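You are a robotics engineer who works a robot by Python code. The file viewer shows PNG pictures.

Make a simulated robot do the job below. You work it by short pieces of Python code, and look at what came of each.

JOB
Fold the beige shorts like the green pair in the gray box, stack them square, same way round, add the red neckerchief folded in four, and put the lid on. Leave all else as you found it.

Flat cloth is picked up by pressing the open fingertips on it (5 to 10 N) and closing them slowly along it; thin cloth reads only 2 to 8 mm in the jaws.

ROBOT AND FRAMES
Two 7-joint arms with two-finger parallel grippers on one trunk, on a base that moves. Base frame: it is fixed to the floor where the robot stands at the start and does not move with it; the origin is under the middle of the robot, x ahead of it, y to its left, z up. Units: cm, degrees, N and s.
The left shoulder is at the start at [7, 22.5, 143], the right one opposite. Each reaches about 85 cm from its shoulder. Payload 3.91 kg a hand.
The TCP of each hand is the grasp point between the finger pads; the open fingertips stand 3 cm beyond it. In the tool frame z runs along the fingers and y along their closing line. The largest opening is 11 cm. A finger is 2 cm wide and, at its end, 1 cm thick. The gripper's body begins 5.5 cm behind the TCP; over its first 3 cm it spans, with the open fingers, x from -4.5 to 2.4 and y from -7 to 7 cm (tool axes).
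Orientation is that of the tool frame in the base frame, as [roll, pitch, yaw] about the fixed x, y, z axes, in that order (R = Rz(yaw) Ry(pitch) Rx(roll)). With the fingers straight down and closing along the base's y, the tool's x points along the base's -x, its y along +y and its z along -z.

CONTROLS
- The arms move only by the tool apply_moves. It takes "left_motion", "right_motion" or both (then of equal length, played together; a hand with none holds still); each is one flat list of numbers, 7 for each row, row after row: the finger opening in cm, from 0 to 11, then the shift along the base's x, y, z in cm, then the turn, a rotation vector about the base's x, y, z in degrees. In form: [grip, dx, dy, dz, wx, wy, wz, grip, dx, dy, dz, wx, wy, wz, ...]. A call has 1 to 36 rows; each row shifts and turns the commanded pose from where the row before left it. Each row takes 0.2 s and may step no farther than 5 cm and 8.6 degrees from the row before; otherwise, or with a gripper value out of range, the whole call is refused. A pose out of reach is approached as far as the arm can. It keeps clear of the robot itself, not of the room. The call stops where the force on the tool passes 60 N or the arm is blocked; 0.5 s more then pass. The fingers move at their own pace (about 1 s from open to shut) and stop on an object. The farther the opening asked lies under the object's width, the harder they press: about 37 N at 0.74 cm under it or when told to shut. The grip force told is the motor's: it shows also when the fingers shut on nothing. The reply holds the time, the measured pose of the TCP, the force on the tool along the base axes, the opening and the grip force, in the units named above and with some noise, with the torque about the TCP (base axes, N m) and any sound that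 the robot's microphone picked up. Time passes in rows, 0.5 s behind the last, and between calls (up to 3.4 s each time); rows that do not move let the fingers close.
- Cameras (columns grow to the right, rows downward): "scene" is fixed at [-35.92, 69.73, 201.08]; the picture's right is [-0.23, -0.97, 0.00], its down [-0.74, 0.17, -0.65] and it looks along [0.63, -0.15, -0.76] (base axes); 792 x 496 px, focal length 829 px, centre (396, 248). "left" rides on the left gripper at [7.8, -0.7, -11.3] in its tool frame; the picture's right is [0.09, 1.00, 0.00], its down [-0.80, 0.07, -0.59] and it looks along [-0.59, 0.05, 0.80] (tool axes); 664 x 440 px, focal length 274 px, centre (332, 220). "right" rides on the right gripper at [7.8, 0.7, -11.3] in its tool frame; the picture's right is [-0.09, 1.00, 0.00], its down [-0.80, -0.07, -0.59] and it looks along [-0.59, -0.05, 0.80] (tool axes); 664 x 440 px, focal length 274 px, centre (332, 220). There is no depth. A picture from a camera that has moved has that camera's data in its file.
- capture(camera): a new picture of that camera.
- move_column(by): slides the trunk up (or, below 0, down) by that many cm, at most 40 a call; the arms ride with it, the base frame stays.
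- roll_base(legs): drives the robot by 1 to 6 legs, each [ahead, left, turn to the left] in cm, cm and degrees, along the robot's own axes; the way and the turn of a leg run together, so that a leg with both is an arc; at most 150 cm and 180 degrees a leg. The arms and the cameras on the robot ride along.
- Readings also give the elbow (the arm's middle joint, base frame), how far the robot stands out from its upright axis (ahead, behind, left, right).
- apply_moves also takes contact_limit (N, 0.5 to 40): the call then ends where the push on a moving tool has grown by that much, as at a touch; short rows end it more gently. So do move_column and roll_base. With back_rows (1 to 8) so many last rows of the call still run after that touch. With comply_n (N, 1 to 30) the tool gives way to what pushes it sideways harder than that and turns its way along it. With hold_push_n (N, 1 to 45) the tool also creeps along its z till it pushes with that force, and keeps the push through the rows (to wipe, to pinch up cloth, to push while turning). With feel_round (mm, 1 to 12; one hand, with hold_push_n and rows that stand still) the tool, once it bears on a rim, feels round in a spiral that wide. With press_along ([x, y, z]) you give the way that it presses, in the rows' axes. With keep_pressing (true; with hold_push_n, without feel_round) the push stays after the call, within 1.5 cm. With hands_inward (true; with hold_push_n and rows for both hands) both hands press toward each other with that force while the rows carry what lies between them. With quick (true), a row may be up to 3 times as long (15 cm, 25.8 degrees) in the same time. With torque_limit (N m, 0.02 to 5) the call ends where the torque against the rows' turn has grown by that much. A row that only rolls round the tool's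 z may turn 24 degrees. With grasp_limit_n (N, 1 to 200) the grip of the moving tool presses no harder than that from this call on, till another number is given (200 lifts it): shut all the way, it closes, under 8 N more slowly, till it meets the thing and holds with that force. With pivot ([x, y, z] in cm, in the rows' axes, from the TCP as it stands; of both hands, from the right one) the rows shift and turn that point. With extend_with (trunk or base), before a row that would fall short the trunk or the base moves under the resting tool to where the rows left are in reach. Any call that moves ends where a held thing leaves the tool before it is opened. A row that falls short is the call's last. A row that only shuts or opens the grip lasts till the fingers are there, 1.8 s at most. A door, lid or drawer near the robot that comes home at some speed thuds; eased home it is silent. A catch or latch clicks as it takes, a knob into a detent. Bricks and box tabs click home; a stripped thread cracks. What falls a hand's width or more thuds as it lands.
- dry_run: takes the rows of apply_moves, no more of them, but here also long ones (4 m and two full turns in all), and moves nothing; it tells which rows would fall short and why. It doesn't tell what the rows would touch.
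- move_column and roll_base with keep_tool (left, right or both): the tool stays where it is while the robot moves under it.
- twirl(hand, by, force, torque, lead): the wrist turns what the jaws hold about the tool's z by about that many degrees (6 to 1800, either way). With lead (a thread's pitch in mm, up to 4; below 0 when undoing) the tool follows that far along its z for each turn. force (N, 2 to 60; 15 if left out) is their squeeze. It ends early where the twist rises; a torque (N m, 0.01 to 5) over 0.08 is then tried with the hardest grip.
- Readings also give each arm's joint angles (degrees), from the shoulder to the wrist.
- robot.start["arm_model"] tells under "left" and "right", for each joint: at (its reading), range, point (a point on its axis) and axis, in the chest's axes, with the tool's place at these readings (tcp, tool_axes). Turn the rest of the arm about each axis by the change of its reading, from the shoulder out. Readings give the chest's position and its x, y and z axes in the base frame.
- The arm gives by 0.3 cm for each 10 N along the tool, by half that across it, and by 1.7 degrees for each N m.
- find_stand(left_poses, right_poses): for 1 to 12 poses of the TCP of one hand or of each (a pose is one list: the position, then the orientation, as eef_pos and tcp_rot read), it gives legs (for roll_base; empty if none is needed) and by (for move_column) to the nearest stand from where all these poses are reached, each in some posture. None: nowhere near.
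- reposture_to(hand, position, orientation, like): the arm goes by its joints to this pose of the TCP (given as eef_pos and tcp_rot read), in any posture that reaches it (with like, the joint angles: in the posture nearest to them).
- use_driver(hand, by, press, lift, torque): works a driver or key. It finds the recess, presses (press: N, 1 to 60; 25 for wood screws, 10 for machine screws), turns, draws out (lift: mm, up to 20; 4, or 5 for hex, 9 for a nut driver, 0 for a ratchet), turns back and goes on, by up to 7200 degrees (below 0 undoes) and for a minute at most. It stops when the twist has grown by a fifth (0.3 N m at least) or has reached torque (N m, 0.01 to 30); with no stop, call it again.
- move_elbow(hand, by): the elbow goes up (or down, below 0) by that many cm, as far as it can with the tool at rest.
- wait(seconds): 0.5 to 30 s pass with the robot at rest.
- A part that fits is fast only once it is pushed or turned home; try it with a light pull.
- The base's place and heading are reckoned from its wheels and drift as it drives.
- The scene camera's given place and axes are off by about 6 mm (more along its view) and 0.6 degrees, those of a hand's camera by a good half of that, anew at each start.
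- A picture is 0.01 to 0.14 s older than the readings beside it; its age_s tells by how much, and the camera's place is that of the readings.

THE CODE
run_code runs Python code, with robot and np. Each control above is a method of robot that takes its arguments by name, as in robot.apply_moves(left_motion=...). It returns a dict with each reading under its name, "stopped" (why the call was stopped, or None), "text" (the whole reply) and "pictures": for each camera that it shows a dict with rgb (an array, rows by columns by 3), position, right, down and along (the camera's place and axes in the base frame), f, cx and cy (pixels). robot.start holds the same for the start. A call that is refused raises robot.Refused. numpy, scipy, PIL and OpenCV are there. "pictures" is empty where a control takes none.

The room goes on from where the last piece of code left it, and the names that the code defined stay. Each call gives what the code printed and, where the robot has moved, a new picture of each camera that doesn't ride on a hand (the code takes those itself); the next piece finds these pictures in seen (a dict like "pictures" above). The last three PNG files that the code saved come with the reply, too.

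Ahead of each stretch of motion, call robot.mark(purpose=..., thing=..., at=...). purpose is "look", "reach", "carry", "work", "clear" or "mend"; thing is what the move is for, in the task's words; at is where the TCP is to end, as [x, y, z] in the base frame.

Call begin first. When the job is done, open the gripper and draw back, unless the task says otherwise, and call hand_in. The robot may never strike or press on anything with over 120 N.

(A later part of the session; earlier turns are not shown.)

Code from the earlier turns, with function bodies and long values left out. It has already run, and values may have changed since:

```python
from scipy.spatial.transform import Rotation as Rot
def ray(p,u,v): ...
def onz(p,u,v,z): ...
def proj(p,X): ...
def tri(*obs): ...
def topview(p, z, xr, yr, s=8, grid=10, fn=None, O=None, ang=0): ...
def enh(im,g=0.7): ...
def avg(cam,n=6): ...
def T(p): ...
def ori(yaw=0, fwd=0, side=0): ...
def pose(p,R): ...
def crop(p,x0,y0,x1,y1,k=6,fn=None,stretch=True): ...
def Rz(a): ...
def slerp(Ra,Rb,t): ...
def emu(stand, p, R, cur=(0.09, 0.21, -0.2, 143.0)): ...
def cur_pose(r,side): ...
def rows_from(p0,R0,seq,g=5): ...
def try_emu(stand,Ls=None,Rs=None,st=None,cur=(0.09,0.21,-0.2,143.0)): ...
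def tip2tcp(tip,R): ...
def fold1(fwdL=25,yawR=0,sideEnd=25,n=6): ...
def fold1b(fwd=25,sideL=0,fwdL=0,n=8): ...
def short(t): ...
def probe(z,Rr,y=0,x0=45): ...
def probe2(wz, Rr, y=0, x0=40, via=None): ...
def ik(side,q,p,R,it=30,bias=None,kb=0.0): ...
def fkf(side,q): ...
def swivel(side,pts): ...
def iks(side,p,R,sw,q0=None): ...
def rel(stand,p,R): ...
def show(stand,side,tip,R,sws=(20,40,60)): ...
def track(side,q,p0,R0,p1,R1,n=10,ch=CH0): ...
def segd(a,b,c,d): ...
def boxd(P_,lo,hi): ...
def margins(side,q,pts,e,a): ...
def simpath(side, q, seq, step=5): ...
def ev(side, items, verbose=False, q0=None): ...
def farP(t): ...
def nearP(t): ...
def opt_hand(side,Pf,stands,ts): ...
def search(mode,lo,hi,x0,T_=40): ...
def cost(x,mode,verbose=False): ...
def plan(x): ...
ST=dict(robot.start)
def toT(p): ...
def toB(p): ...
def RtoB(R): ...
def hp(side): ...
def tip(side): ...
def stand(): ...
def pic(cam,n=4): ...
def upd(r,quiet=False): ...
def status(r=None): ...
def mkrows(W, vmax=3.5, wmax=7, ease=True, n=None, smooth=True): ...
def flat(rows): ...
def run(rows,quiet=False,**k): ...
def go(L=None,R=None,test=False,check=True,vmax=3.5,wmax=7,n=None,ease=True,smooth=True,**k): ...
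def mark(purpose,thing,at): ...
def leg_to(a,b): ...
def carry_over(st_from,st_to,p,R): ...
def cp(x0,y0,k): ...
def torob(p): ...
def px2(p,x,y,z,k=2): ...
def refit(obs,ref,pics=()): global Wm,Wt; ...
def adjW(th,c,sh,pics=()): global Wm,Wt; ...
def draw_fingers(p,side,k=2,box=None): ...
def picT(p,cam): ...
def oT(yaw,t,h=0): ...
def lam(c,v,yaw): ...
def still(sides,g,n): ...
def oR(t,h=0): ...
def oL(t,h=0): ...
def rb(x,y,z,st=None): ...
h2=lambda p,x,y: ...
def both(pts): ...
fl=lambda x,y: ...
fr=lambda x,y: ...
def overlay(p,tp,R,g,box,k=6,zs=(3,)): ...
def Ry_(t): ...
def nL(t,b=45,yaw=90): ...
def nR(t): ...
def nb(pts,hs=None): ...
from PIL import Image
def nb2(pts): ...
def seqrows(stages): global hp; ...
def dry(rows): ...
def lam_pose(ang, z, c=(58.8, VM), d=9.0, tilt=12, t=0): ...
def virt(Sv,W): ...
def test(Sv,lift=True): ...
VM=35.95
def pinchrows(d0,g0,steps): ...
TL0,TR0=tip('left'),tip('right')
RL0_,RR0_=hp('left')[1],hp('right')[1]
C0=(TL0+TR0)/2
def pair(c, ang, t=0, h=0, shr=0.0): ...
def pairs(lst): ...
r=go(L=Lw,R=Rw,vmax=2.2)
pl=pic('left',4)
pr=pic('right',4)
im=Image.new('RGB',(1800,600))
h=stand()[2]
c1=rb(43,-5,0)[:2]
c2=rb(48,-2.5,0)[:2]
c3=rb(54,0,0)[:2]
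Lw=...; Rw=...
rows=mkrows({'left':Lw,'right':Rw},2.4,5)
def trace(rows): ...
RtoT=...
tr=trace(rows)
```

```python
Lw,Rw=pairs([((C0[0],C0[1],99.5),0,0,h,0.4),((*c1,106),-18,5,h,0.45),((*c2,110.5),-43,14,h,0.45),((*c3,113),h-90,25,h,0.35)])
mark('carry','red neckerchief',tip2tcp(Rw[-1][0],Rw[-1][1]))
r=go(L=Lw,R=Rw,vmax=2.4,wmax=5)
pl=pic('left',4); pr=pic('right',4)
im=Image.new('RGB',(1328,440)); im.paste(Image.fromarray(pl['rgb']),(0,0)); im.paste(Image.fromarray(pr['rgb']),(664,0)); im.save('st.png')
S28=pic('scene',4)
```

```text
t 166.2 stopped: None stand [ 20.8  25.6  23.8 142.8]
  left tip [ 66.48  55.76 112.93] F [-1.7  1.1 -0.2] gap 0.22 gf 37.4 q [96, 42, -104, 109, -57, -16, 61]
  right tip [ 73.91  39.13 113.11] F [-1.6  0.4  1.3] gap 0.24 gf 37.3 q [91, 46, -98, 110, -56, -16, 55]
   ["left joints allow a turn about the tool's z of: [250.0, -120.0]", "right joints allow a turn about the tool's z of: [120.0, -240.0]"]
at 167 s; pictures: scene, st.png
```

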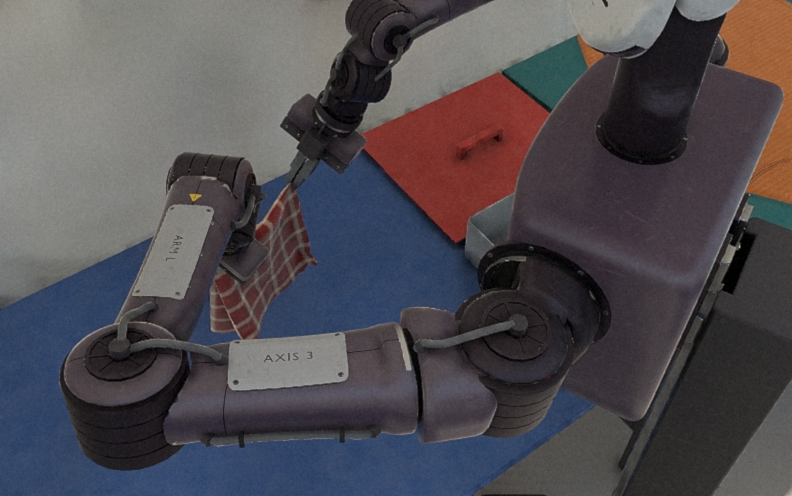

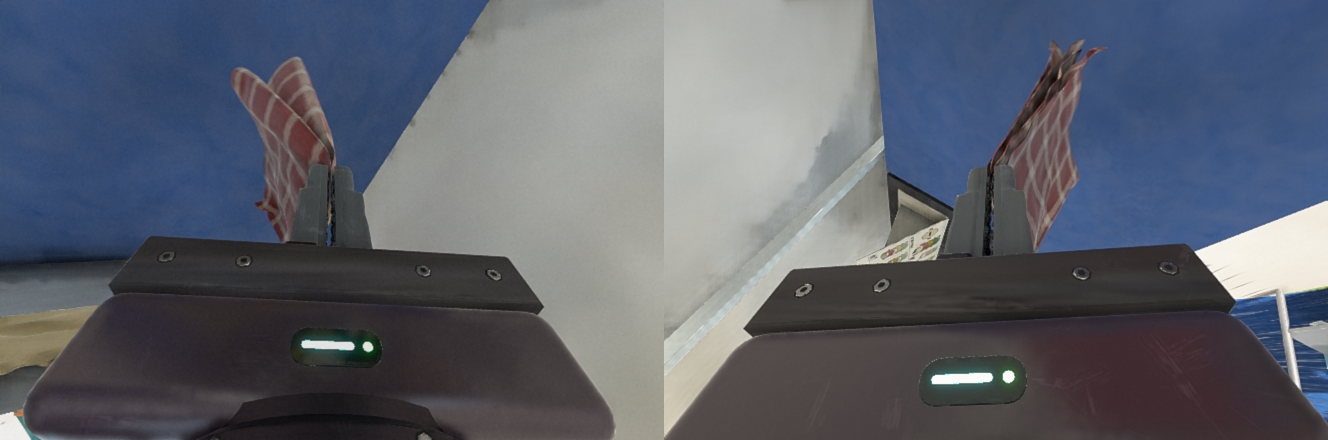

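```python
Sb=(5,-9.5,0,143)
lg=leg_to(stand(),Sb); print(lg)
p_,R_=carry_over(stand(),Sb,*hp('right'))
mark('carry','red neckerchief',p_)
r=robot.roll_base(legs=[lg]); upd(r)
pl=pic('left',4); pr=pic('right',4); S29=pic('scene',6); L29,R29=pl,pr
im=Image.new('RGB',(1328,880)); 
Image.fromarray(pl['rgb']).resize((1328,880),Image.BICUBIC).save('l2.png'); Image.fromarray(pr['rgb']).resize((1328,880),Image.BICUBIC).save('r2.png')
a=topview(pl,90,(28,76),(-38,16),s=12,grid=5); b=topview(pr,90,(28,76),(-38,16),s=12,grid=5); c=topview(S29,90,(28,76),(-38,16),s=12,grid=5)
Image.fromarray(np.hstack([a,b,c])).save('tv.png')
```

```text
[-22.83, -31.32, -23.83]
t 169.9 stopped: None stand [  5.3 -10.9   1.3 142.8]
  left tip [ 59.22  -0.94 112.97] F [-1.   1.4  0.1] gap 0.24 gf 37.2 q [96, 42, -104, 109, -58, -16, 61]
  right tip [ 59.72 -19.19 113.12] F [-1.3  1.2 -1.9] gap 0.24 gf 36.9 q [91, 46, -98, 110, -56, -16, 55]
at 170 s; pictures: scene, l2.png, r2.png, tv.png
```

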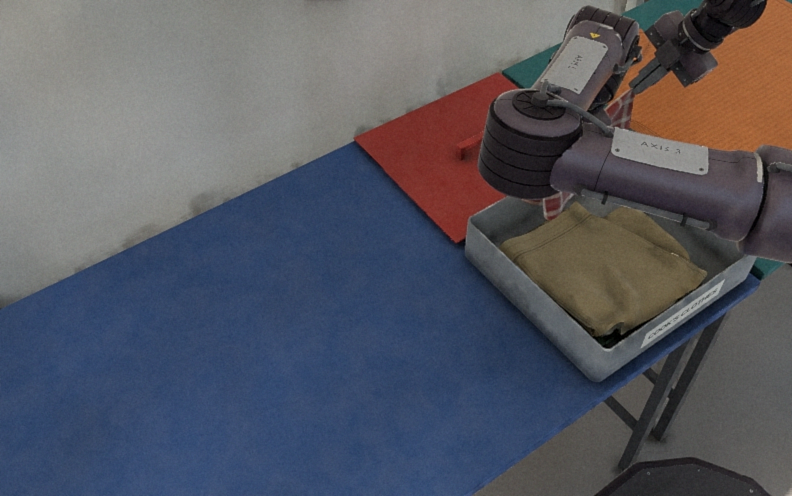

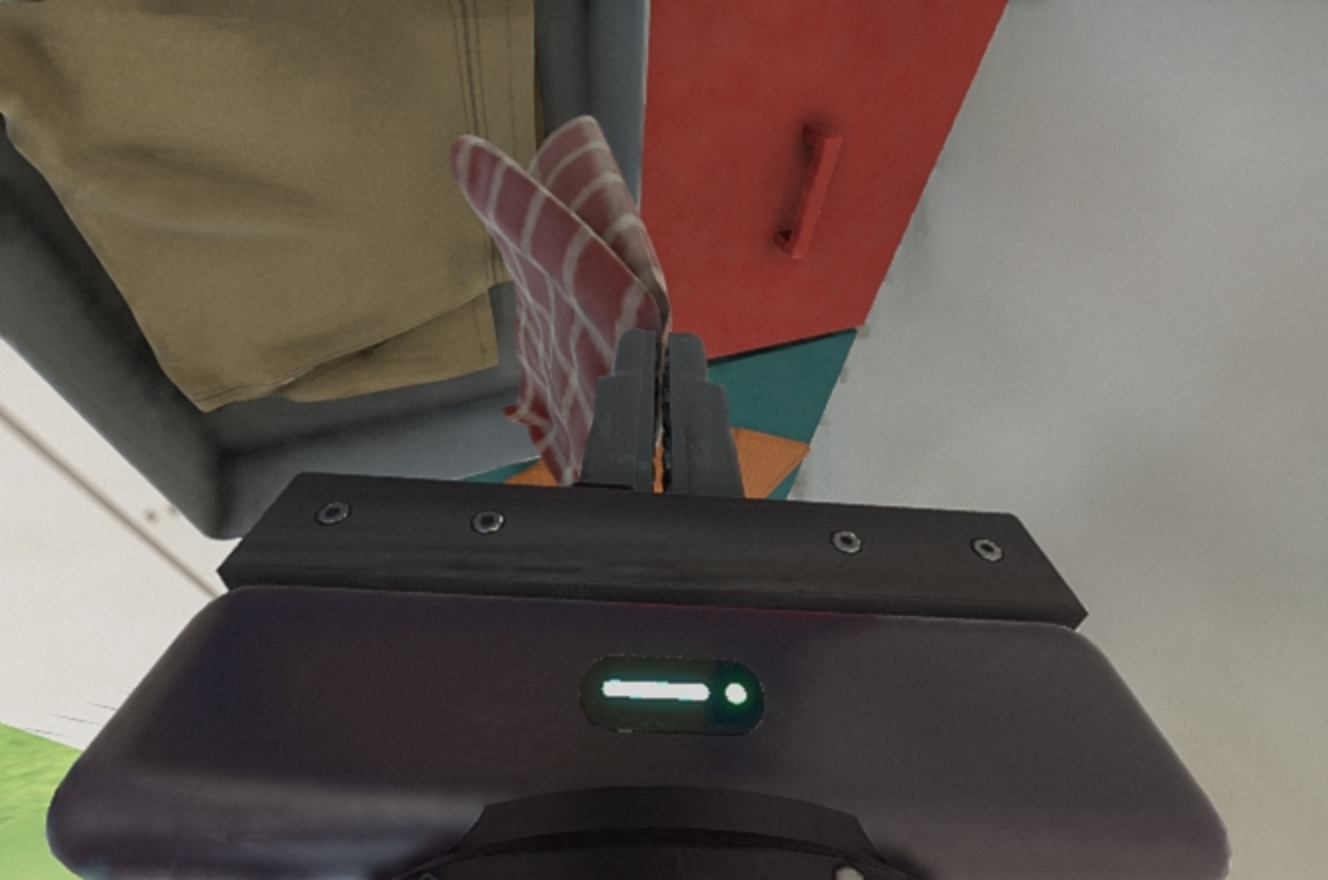

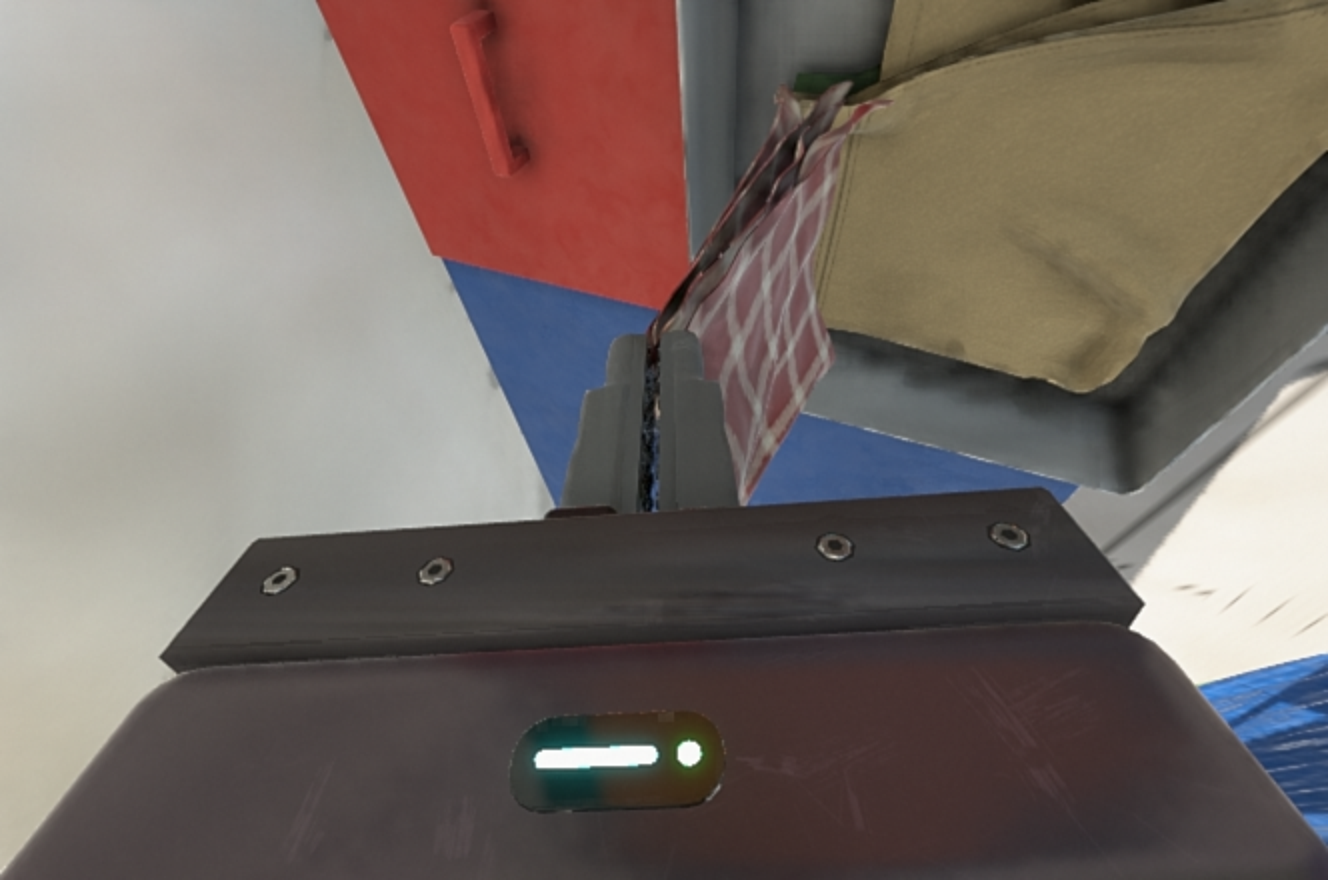

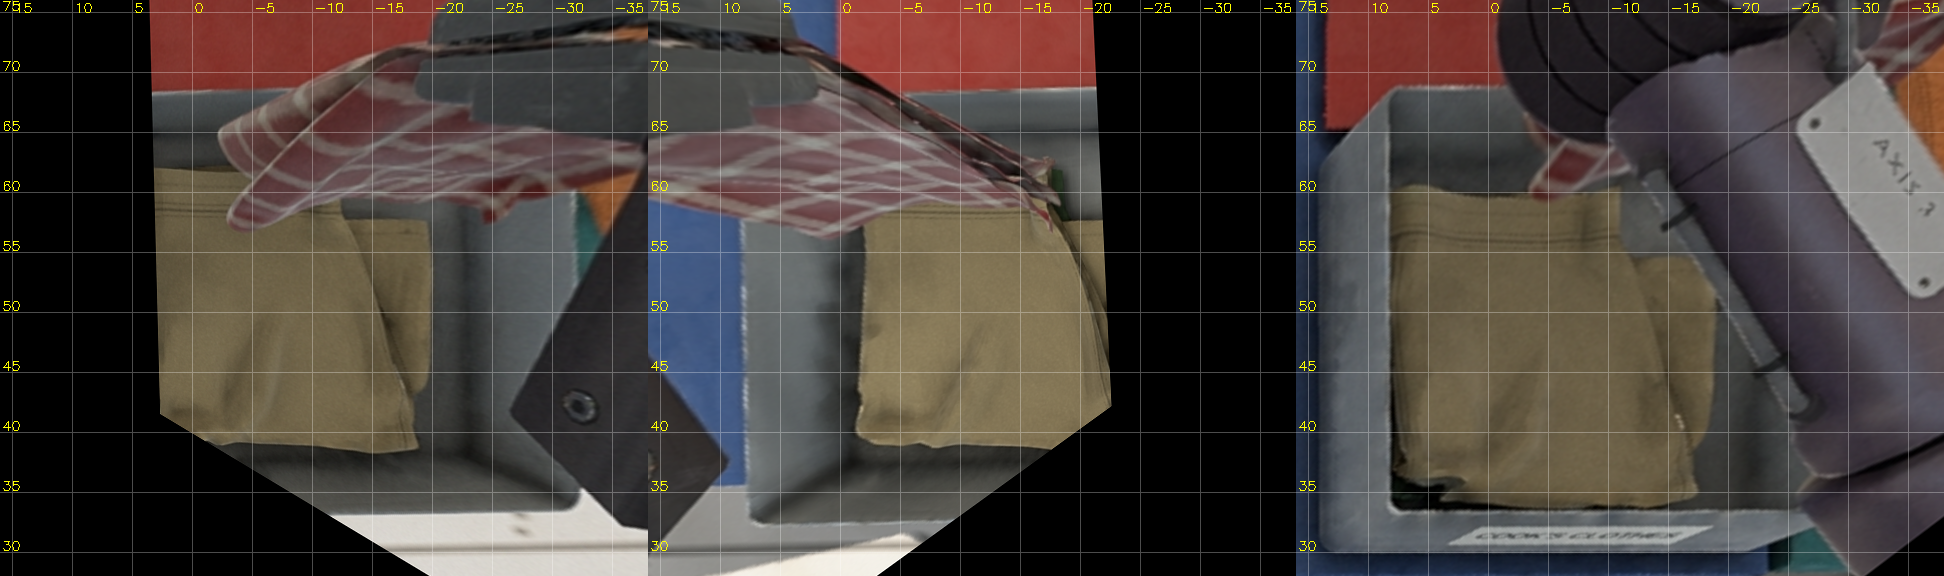

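```python
adjW(-1.2,(50.8,-12.3),(0.25,1.25),[L29,R29])
status()
a=topview(L29,84,(28,76),(-38,16),s=12,grid=5); b=topview(R29,84,(28,76),(-38,16),s=12,grid=5); c=topview(S29,84,(28,76),(-38,16),s=12,grid=5)
Image.fromarray(np.hstack([a,b,c])).save('tv.png')
# hanging corners: near leg, left and right
print('near leg left end',tri(h2(L29,462,140),h2(R29,745,500)))
print('near leg right end',tri(h2(L29,505,412),h2(R29,890,103)))
print('handle left end',tri(h2(L29,833,135),h2(R29,505,175)))
print('handle right end',tri(h2(L29,796,256),h2(R29,458,22)))
```

```text
t 169.9 stopped: None stand [ 5.600e+00 -8.700e+00  1.000e-01  1.428e+02]
  left tip [ 59.7    0.13 112.97] F [-0.9  1.4  0.1] gap 0.24 gf 37.2 q [96, 42, -104, 109, -58, -16, 61]
  right tip [ 59.82 -18.13 113.12] F [-1.3  1.2 -1.9] gap 0.24 gf 36.9 q [91, 46, -98, 110, -56, -16, 55]
near leg left end (array([ 57.83,   3.16, 104.02]), [1.48, 1.48])
near leg right end (array([ 56.78, -18.42,  95.16]), [0.24, 0.24])
handle left end (array([88.84, -5.78, 84.65]), [0.04, 0.04])
handle right end (array([ 88.88, -17.2 ,  84.51]), [0.01, 0.01])
at 170 s; pictures: tv.png
```

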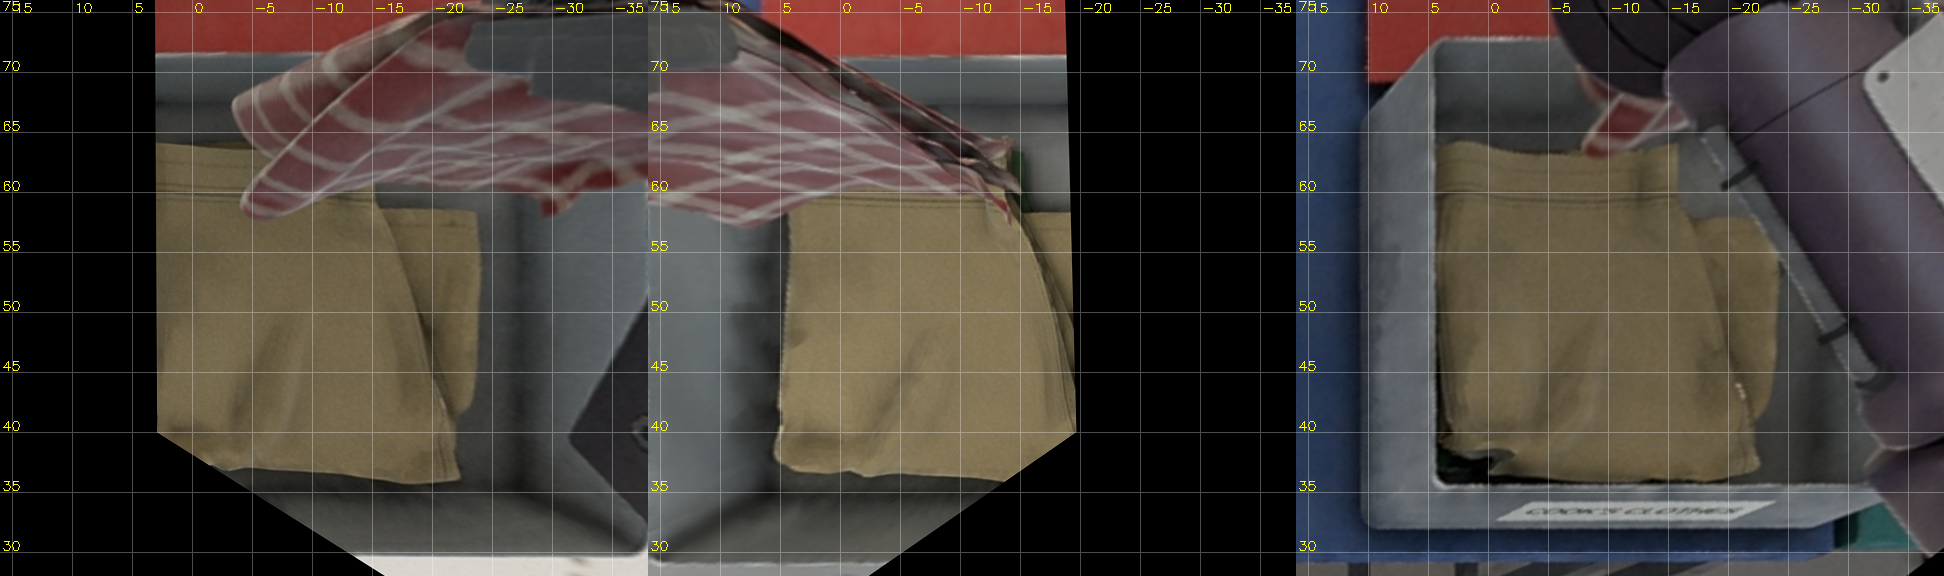

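```python
VP=-7.4
def pp(lst): return pairs([((u,VP,z),-90,t,0,0.35) for u,z,t in lst])
Lw,Rw=pp([(62.5,106,25),(57.5,101.8,25),(50.5,95.3,21),(45,89.6,14),(42.2,86.6,10)])
go(L=Lw,R=Rw,test=True,vmax=2)
Lw,Rw=pp([(62.5,106,25),(57.5,101.8,25),(51,95.8,21)])
mark('carry','red neckerchief',tip2tcp(*pp([(42.2,86.6,10)])[1][0][:2]))
r=go(L=Lw,R=Rw,vmax=1.8)
pl=pic('left',4); pr=pic('right',4); L30,R30=pl,pr
im=Image.new('RGB',(1328,440)); im.paste(Image.fromarray(pl['rgb']),(0,0)); im.paste(Image.fromarray(pr['rgb']),(664,0)); im.save('st.png')
im=Image.new('RGB',(1600,1000)); im.paste(crop(pl,250,20,450,270,4),(0,0)); im.paste(crop(pr,210,20,410,270,4),(800,0)); im.save('cr.png')
```

```text
DRY 20 rows: every row is in reach
t 175.5 stopped: None stand [ 5.600e+00 -8.700e+00  1.000e-01  1.429e+02]
  left tip [50.94  1.74 95.74] F [-0.5  0.2  0.3] gap 0.24 gf 37.3 q [77, 44, -116, 109, -34, -30, 49]
  right tip [ 51.07 -16.4   95.86] F [-1.6  2.1 -0.3] gap 0.24 gf 37.2 q [72, 43, -110, 108, -34, -30, 46]
   ["left joints allow a turn about the tool's z of: [240.0, -250.0]", "right joints allow a turn about the tool's z of: [240.0, -240.0]"]
at 176 s; pictures: scene, st.png, cr.png
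```

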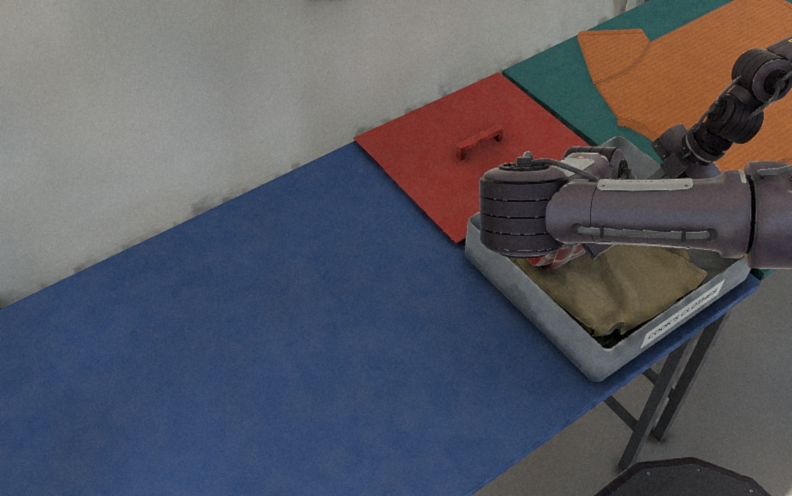

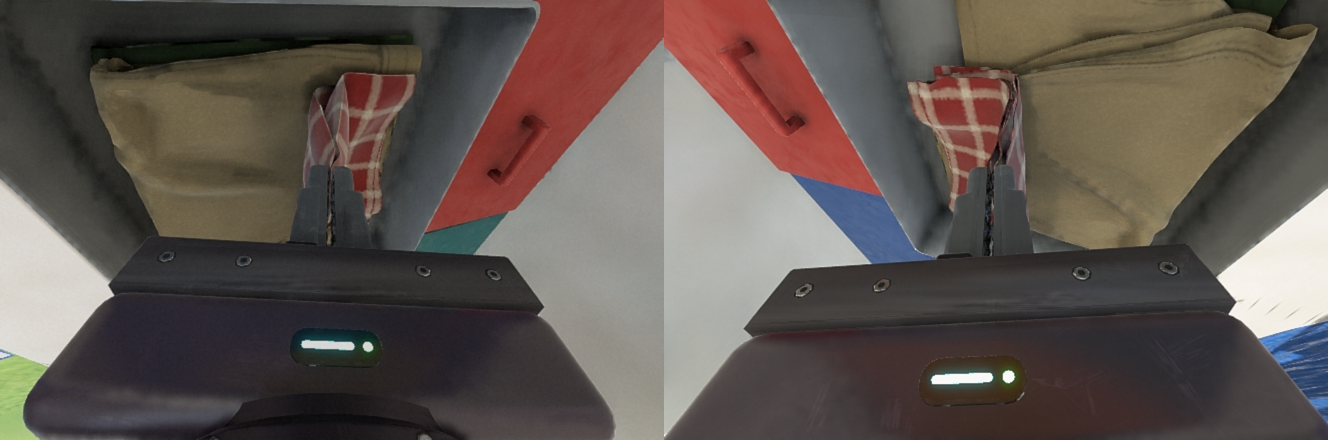

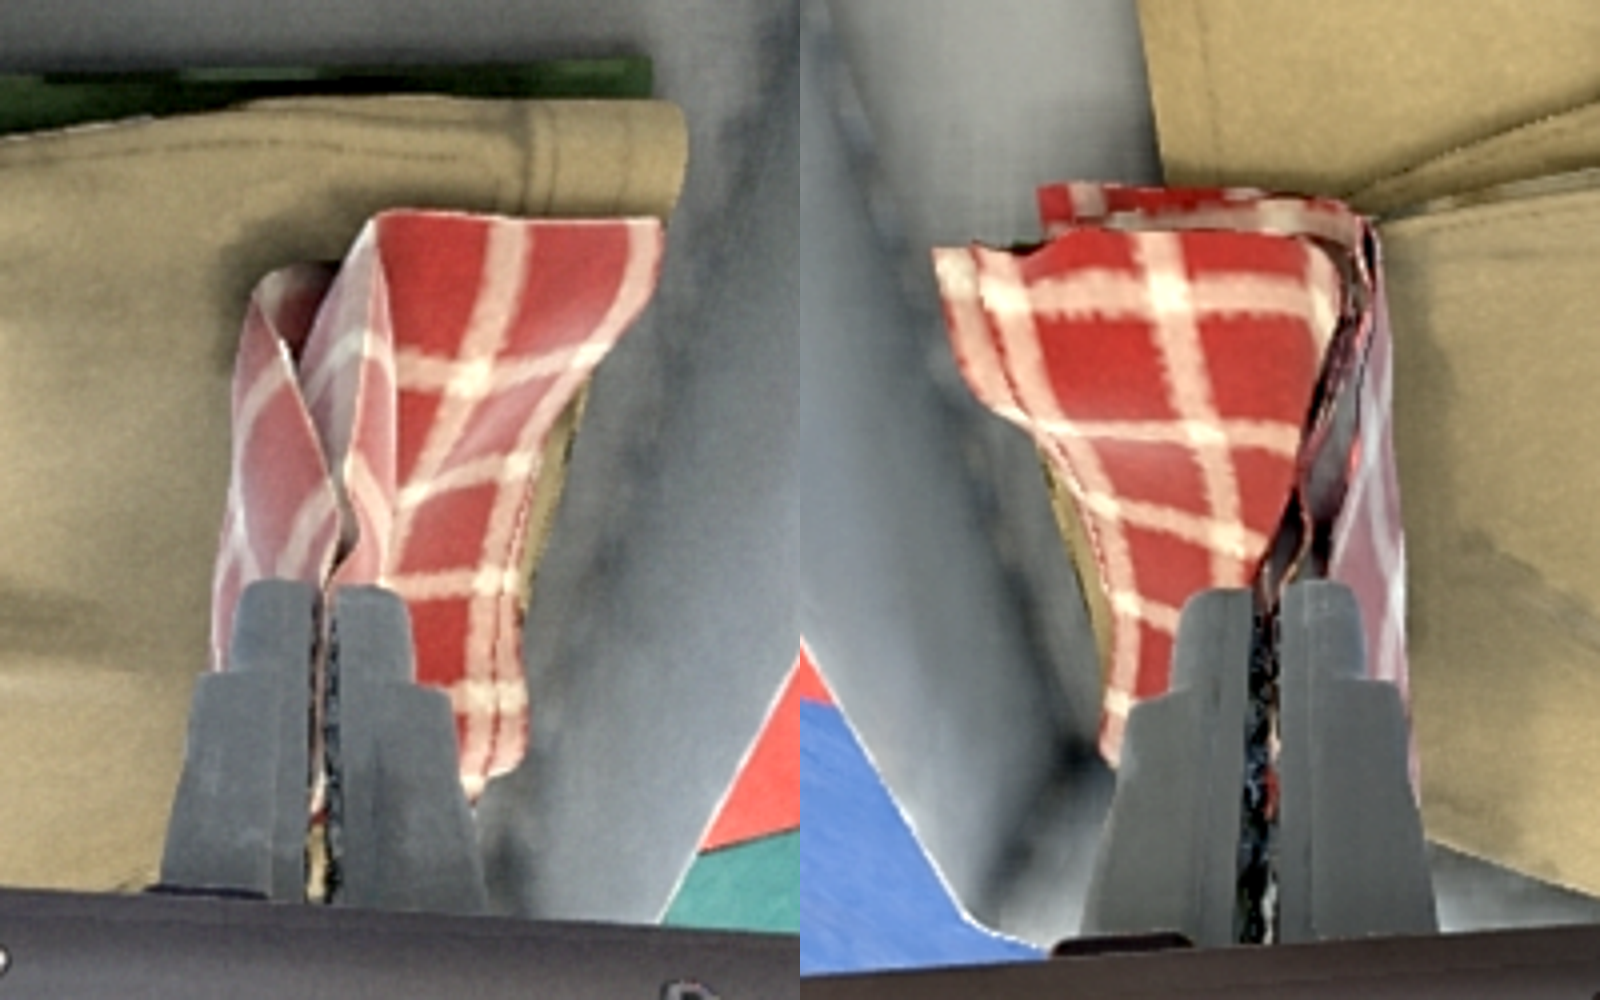

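```python
for nm,p,x,y in (('far leg left end',L30,250+660/4,20+220/4),('far leg right end',R30,210+(935-800)/4,20+250/4),('near leg right end',R30,210+(1038-800)/4,20+185/4)):
    print(nm,onz(p,x,y,84.6).round(1),onz(p,x,y,86).round(1))
Lw,Rw=pp([(45,90,14),(42.2,86.7,9)])
r=go(L=Lw,R=Rw,vmax=1.6)
pl=pic('left',4); pr=pic('right',4); L31,R31=pl,pr
im=Image.new('RGB',(1328,440)); im.paste(Image.fromarray(pl['rgb']),(0,0)); im.paste(Image.fromarray(pr['rgb']),(664,0)); im.save('st.png')
a=topview(pl,84.6,(32,70),(-30,12),s=16,grid=5); b=topview(pr,84.6,(32,70),(-30,12),s=16,grid=5)
Image.fromarray(np.hstack([a,b])).save('tv.png')
```

```text
far leg left end [63.5  2.6 84.6] [62.4  3.3 86. ]
far leg right end [ 63.9 -15.7  84.6] [ 62.8 -16.5  86. ]
near leg right end [ 60.6 -17.4  84.6] [ 59.7 -18.1  86. ]
t 178.2 stopped: None stand [ 5.600e+00 -8.700e+00  1.000e-01  1.428e+02]
  left tip [42.18  1.75 86.68] F [-1.7  1.2 -0.2] gap 0.22 gf 37.3 q [67, 40, -120, 103, -31, -26, 48]
  right tip [ 42.27 -16.43  86.74] F [0.2 0.9 1.5] gap 0.22 gf 37.0 q [62, 39, -114, 101, -31, -26, 46]
   ["left joints allow a turn about the tool's z of: [240.0, -250.0]", "right joints allow a turn about the tool's z of: [240.0, -240.0]"]
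at 178 s; pictures: scene, st.png, tv.png
```

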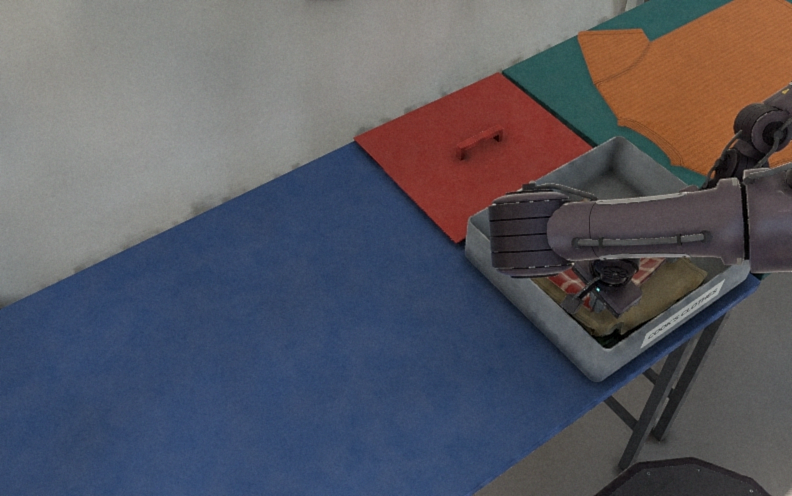

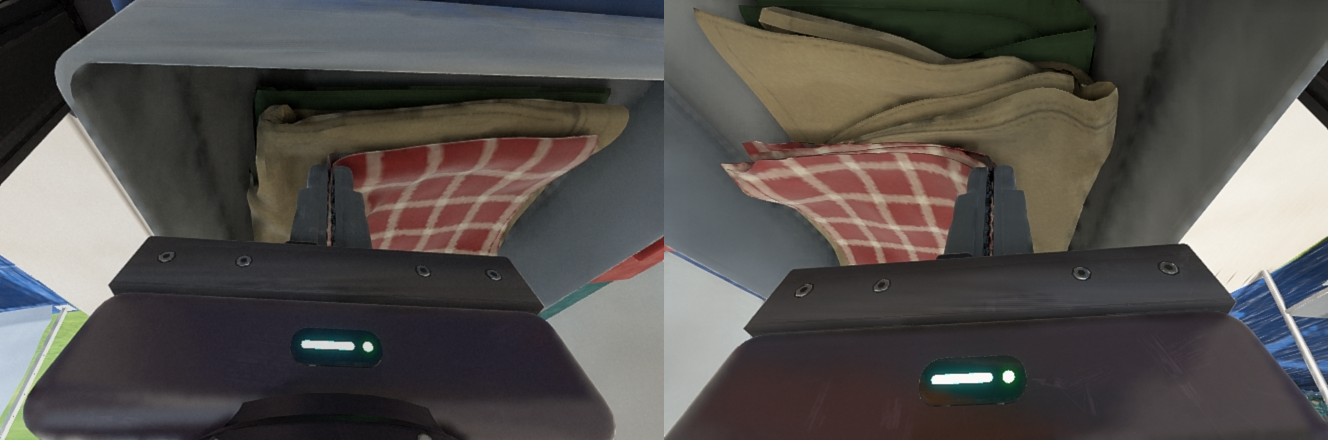

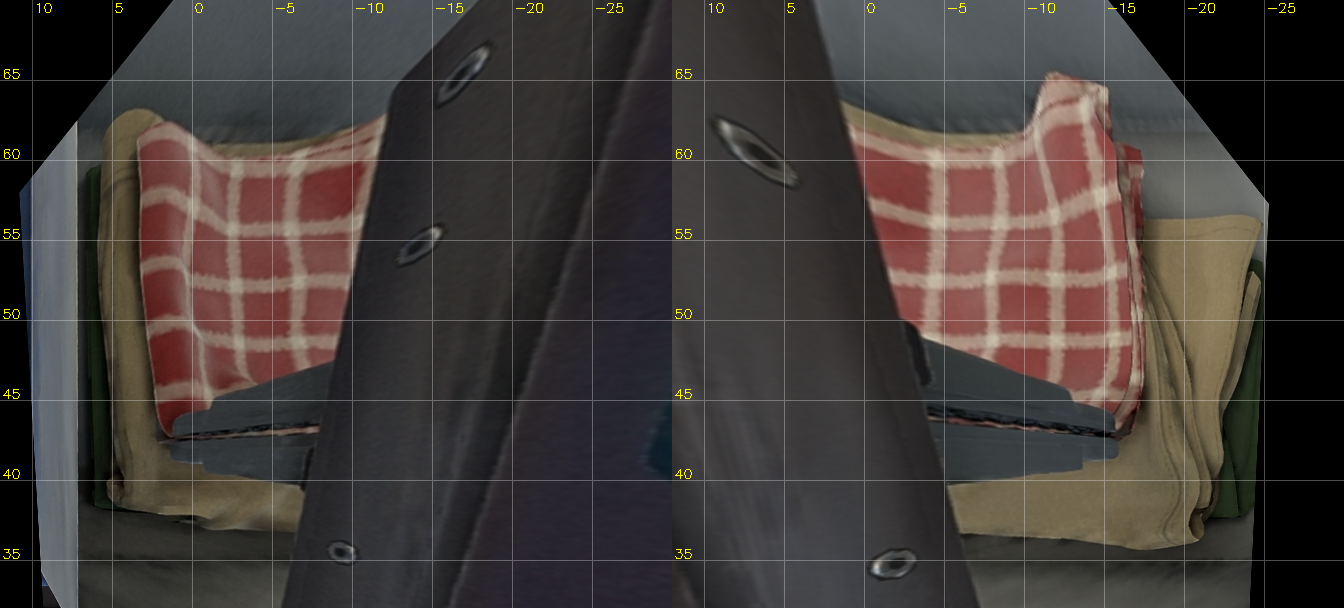

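```python
Lw,Rw=pp([(41.3,85.9,7)])
r=go(L=Lw,R=Rw,vmax=1.0,ease=False)
mark('clear','red neckerchief',tip2tcp(Rw[-1][0],Rw[-1][1]))
r=run(still(('left','right'),4.0,1))
pl=pic('left',4); pr=pic('right',4)
im=Image.new('RGB',(1328,440)); im.paste(Image.fromarray(pl['rgb']),(0,0)); im.paste(Image.fromarray(pr['rgb']),(664,0)); im.save('st.png')
im=Image.new('RGB',(1600,640)); im.paste(crop(pl,240,90,440,250,4),(0,0)); im.paste(crop(pr,220,90,420,250,4),(800,0)); im.save('cr.png')
```

```text
t 179.1 stopped: None stand [ 5.600e+00 -8.700e+00  1.000e-01  1.428e+02]
  left tip [41.26  1.63 85.89] F [-0.5 -0.1  1. ] gap 0.22 gf 37.1 q [66, 39, -120, 101, -32, -25, 50]
  right tip [ 41.38 -16.42  85.93] F [-0.3  0.3  0.6] gap 0.22 gf 37.0 q [61, 39, -114, 100, -31, -25, 46]
   ["left joints allow a turn about the tool's z of: [240.0, -250.0]", "right joints allow a turn about the tool's z of: [240.0, -240.0]"]
t 180.0 stopped: None stand [ 5.600e+00 -8.700e+00  1.000e-01  1.428e+02]
  left tip [41.23  1.62 85.93] F [-0.4 -0.4  1.1] gap 4.03 gf 0.0 q [66, 39, -120, 102, -32, -25, 50]
  right tip [ 41.36 -16.42  85.84] F [0.1 1.  1. ] gap 4.03 gf 0.0 q [61, 39, -114, 100, -31, -25, 46]
   ["left joints allow a turn about the tool's z of: [240.0, -250.0]", "right joints allow a turn about the tool's z of: [240.0, -240.0]"]
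at 180 s; pictures: scene, st.png, cr.png
```

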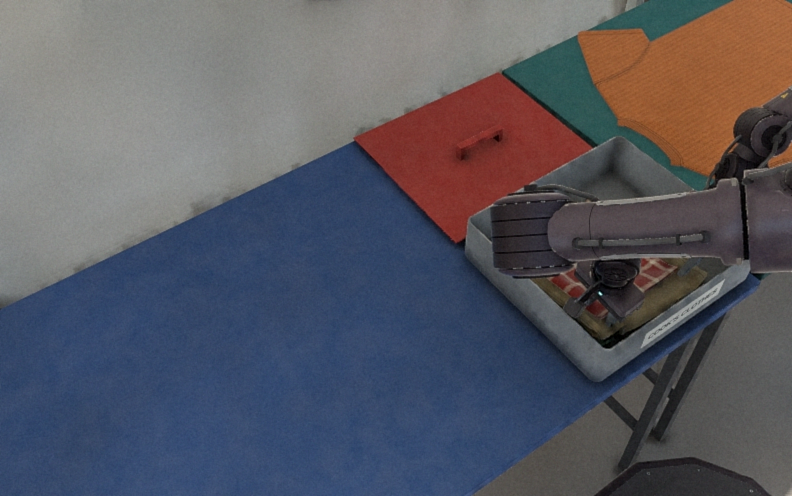

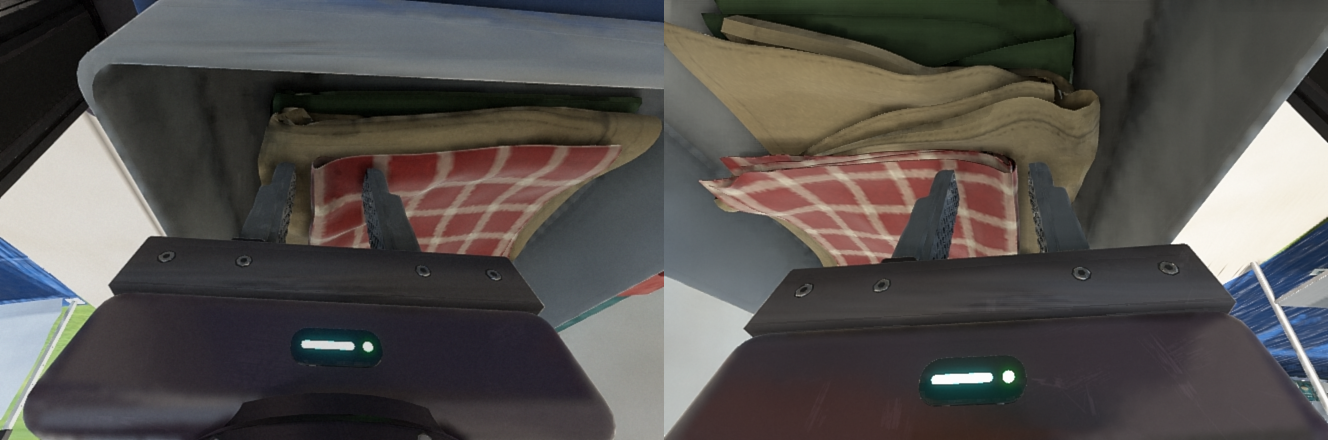

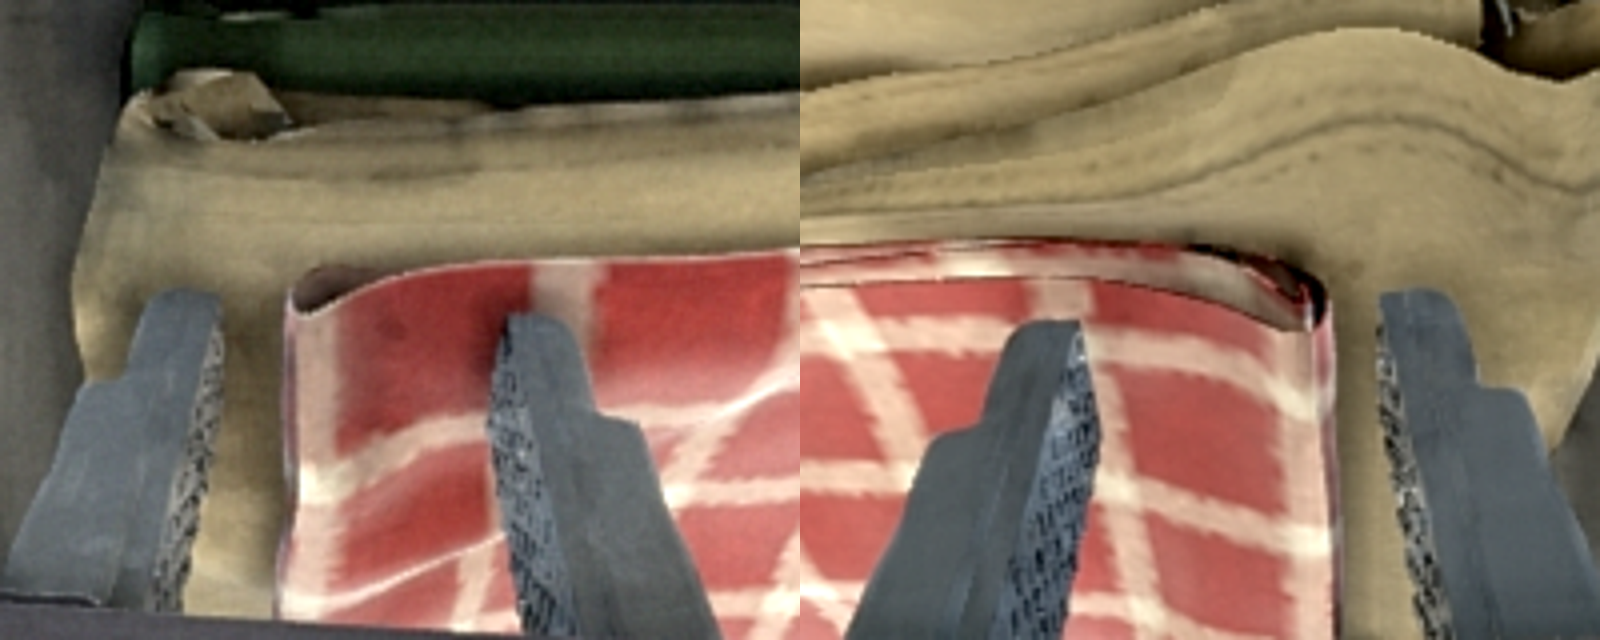

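```python
im=Image.new('RGB',(1920,1300))
im.paste(crop(L29,375,50,435,140,8),(0,0)); im.paste(crop(R29,215,0,275,95,8),(480,0))
im.paste(crop(L30,480,105,560,195,6),(960,0)); im.paste(crop(R30,45,35,145,145,5),(1440,0))
im.paste(crop(S28,445,115,515,170,9),(0,780))
im.paste(crop(S28,430,195,500,265,7),(700,780)); im.paste(crop(S28,345,115,415,185,7),(1250,780))
im.save('cr.png')
```

```text
at 180 s; pictures: cr.png
```

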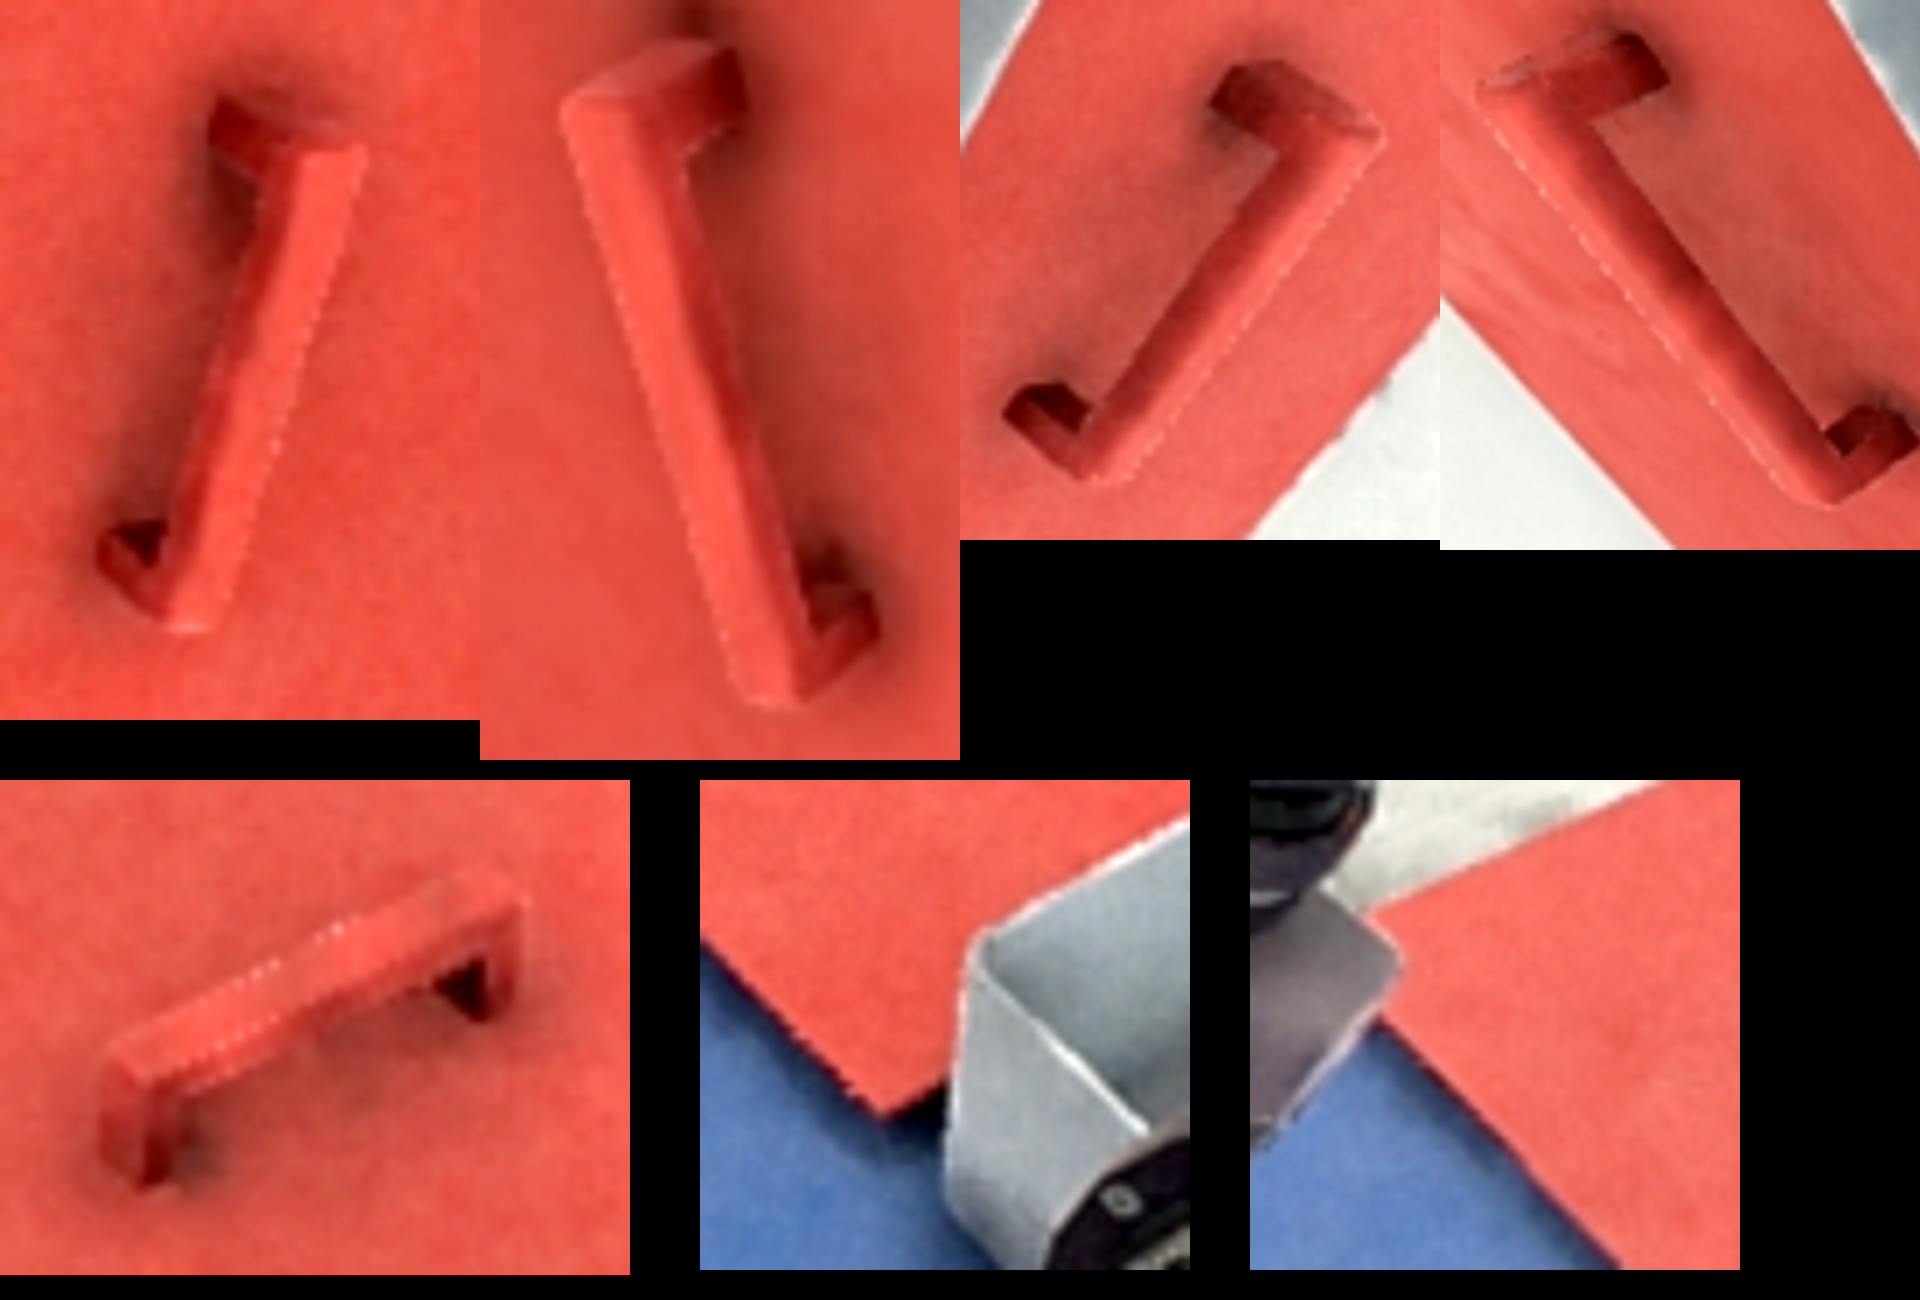

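```python
import itertools,time
HC=np.array([88.9,-11.6]); BC=np.array([51.1,-11.0])
def Rl(yaw,lean): return Rot.from_euler('x',lean,degrees=True).as_matrix()@ori(yaw)
res=[]; t0=time.time()
qR=np.array(ST['right_joint angles'],float)
for (u,v),h,zc,lean in itertools.product(((10,-5),(14,-1),(17,3),(20,7),(21,14)),(25,40,55),(143,133,123),(0,-20)):
    st=(u,v,h,zc); R_=Rl(90,lean)
    sh=np.array([u,v])+(Rz(h)@[7,-22.5,0])[:2]
    items=[(st,(60,-12,100),R_),(st,(*HC,95),R_),(st,(*HC,82.3),R_),(st,(*HC,95),R_),(st,(70,-11,96),R_),(st,(*BC,96),R_),(st,(*BC,91),R_)]
    w,o=ev('right',items,False,qR)
    res.append((round(w,1),st,lean))
    if time.time()-t0>100: print('cut'); break
res.sort(key=lambda x:-x[0])
for x in res[:14]: print(x)
print(time.time()-t0)
```

```text
(np.float64(7.5), (21, 14, 40, 143), 0)
(np.float64(5.5), (20, 7, 55, 143), -20)
(np.float64(5.1), (17, 3, 55, 143), 0)
(np.float64(5.0), (21, 14, 55, 143), -20)
(np.float64(4.9), (21, 14, 40, 143), -20)
(np.float64(4.4), (20, 7, 40, 143), 0)
(np.float64(-4.8), (17, 3, 55, 143), -20)
(np.float64(-10.6), (14, -1, 55, 143), 0)
(np.float64(-11.9), (20, 7, 40, 143), -20)
(np.float64(-12.0), (14, -1, 40, 133), 0)
(np.float64(-13.1), (21, 14, 25, 143), 0)
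(np.float64(-27.1), (17, 3, 25, 123), -20)
(np.float64(-36.4), (20, 7, 55, 143), 0)
(np.float64(-39.9), (10, -5, 55, 143), 0)
3.9930810928344727
at 180 s; pictures: none, as the robot has not moved
```

```python
res=[]
R_=ori(90)
for u,v,h in itertools.product((17,19,21),(5,8,11,14,17),(35,40,45,50)):
    ws=[]
    for du,dv in ((0,0),(-1.2,1.2),(1.2,-1.2)):
        st=(u+du,v+dv,h,143)
        items=[(st,(58,10,106),ori(110)),(st,(62,-10,106),R_),(st,(*HC,98),R_),(st,(*HC,82.3),R_),(st,(*HC,94),R_),(st,(70,-11,94),R_),(st,(*BC,94),R_),(st,(*BC,91),R_)]
        ws.append(ev('right',items,False,qR)[0])
    res.append((round(min(ws),1),np.round(ws,1).tolist(),(u,v,h)))
res.sort(key=lambda x:-x[0])
for x in res[:10]: print(x)
st=(*res[0][2],143)
items=[(st,(58,10,106),ori(110)),(st,(62,-10,106),R_),(st,(*HC,98),R_),(st,(*HC,82.3),R_),(st,(*HC,94),R_),(st,(70,-11,94),R_),(st,(*BC,94),R_),(st,(*BC,91),R_)]
ev('right',items,True,qR)
S31=pic('scene',4)
print('leg foot',onz(S31,624,467,0).round(1),'other',onz(S31,660,438,0).round(1))
crop(S31,560,300,792,496,4,'cr.png')
```

```text
(np.float64(1.8), [2.3, 2.8, 1.8], (19, 8, 45))
(np.float64(1.4), [2.1, 2.6, 1.4], (21, 11, 40))
(np.float64(0.9), [1.6, 2.2, 0.9], (19, 5, 45))
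(np.float64(0.7), [2.6, 0.7, 2.2], (17, 5, 50))
(np.float64(0.4), [1.2, 1.9, 0.4], (21, 8, 40))
(np.float64(-0.2), [0.6, 0.7, -0.2], (21, 8, 35))
(np.float64(-0.5), [0.3, 1.0, -0.5], (21, 5, 40))
(np.float64(-0.9), [1.0, 1.7, -0.9], (21, 5, 45))
(np.float64(-1.2), [-0.3, 0.4, -1.2], (21, 5, 35))
(np.float64(-1.6), [1.5, -1.6, 0.7], (21, 11, 35))
r [ 29. -26. -34.] [  85.   75. -104.  137.  -78.  -15.   86.] q5 2.3 elb [ 16. -51.  -1.]
r [ 17. -43. -34.] [  83.  126. -105.  136.  -72.  -12.   53.] q4 6.2 elb [ -9. -48.   1.]
r [ 35. -63. -42.] [  81.   82. -114.   66.  -59.   11.   33.] err 20 elb [ 13. -52.  -2.]
r [ 35. -63. -58.] [  53.   57. -119.   37.  -31.   28.   46.] q4 14.9 elb [ 20. -47. -11.]
r [ 35. -63. -46.] [  77.   77. -119.   62.  -51.   15.   37.] err 20 elb [ 15. -52.  -3.]
r [ 22. -49. -46.] [  77.  102. -121.  108.  -47.  -10.   46.] err 20 elb [  2. -52.   0.]
r [  9. -36. -46.] [  67.  114. -139.  133.  -23.  -31.   39.] q4 8.9 elb [ -4. -51.   3.]
r [  9. -36. -49.] [  70.  105. -147.  128.  -17.  -31.   41.] q4 14.2 elb [ -0. -52.   1.]
leg foot [ 37.4 -26.5   0. ] other [ 37.7 -40.3   0. ]
at 180 s; pictures: cr.png
```

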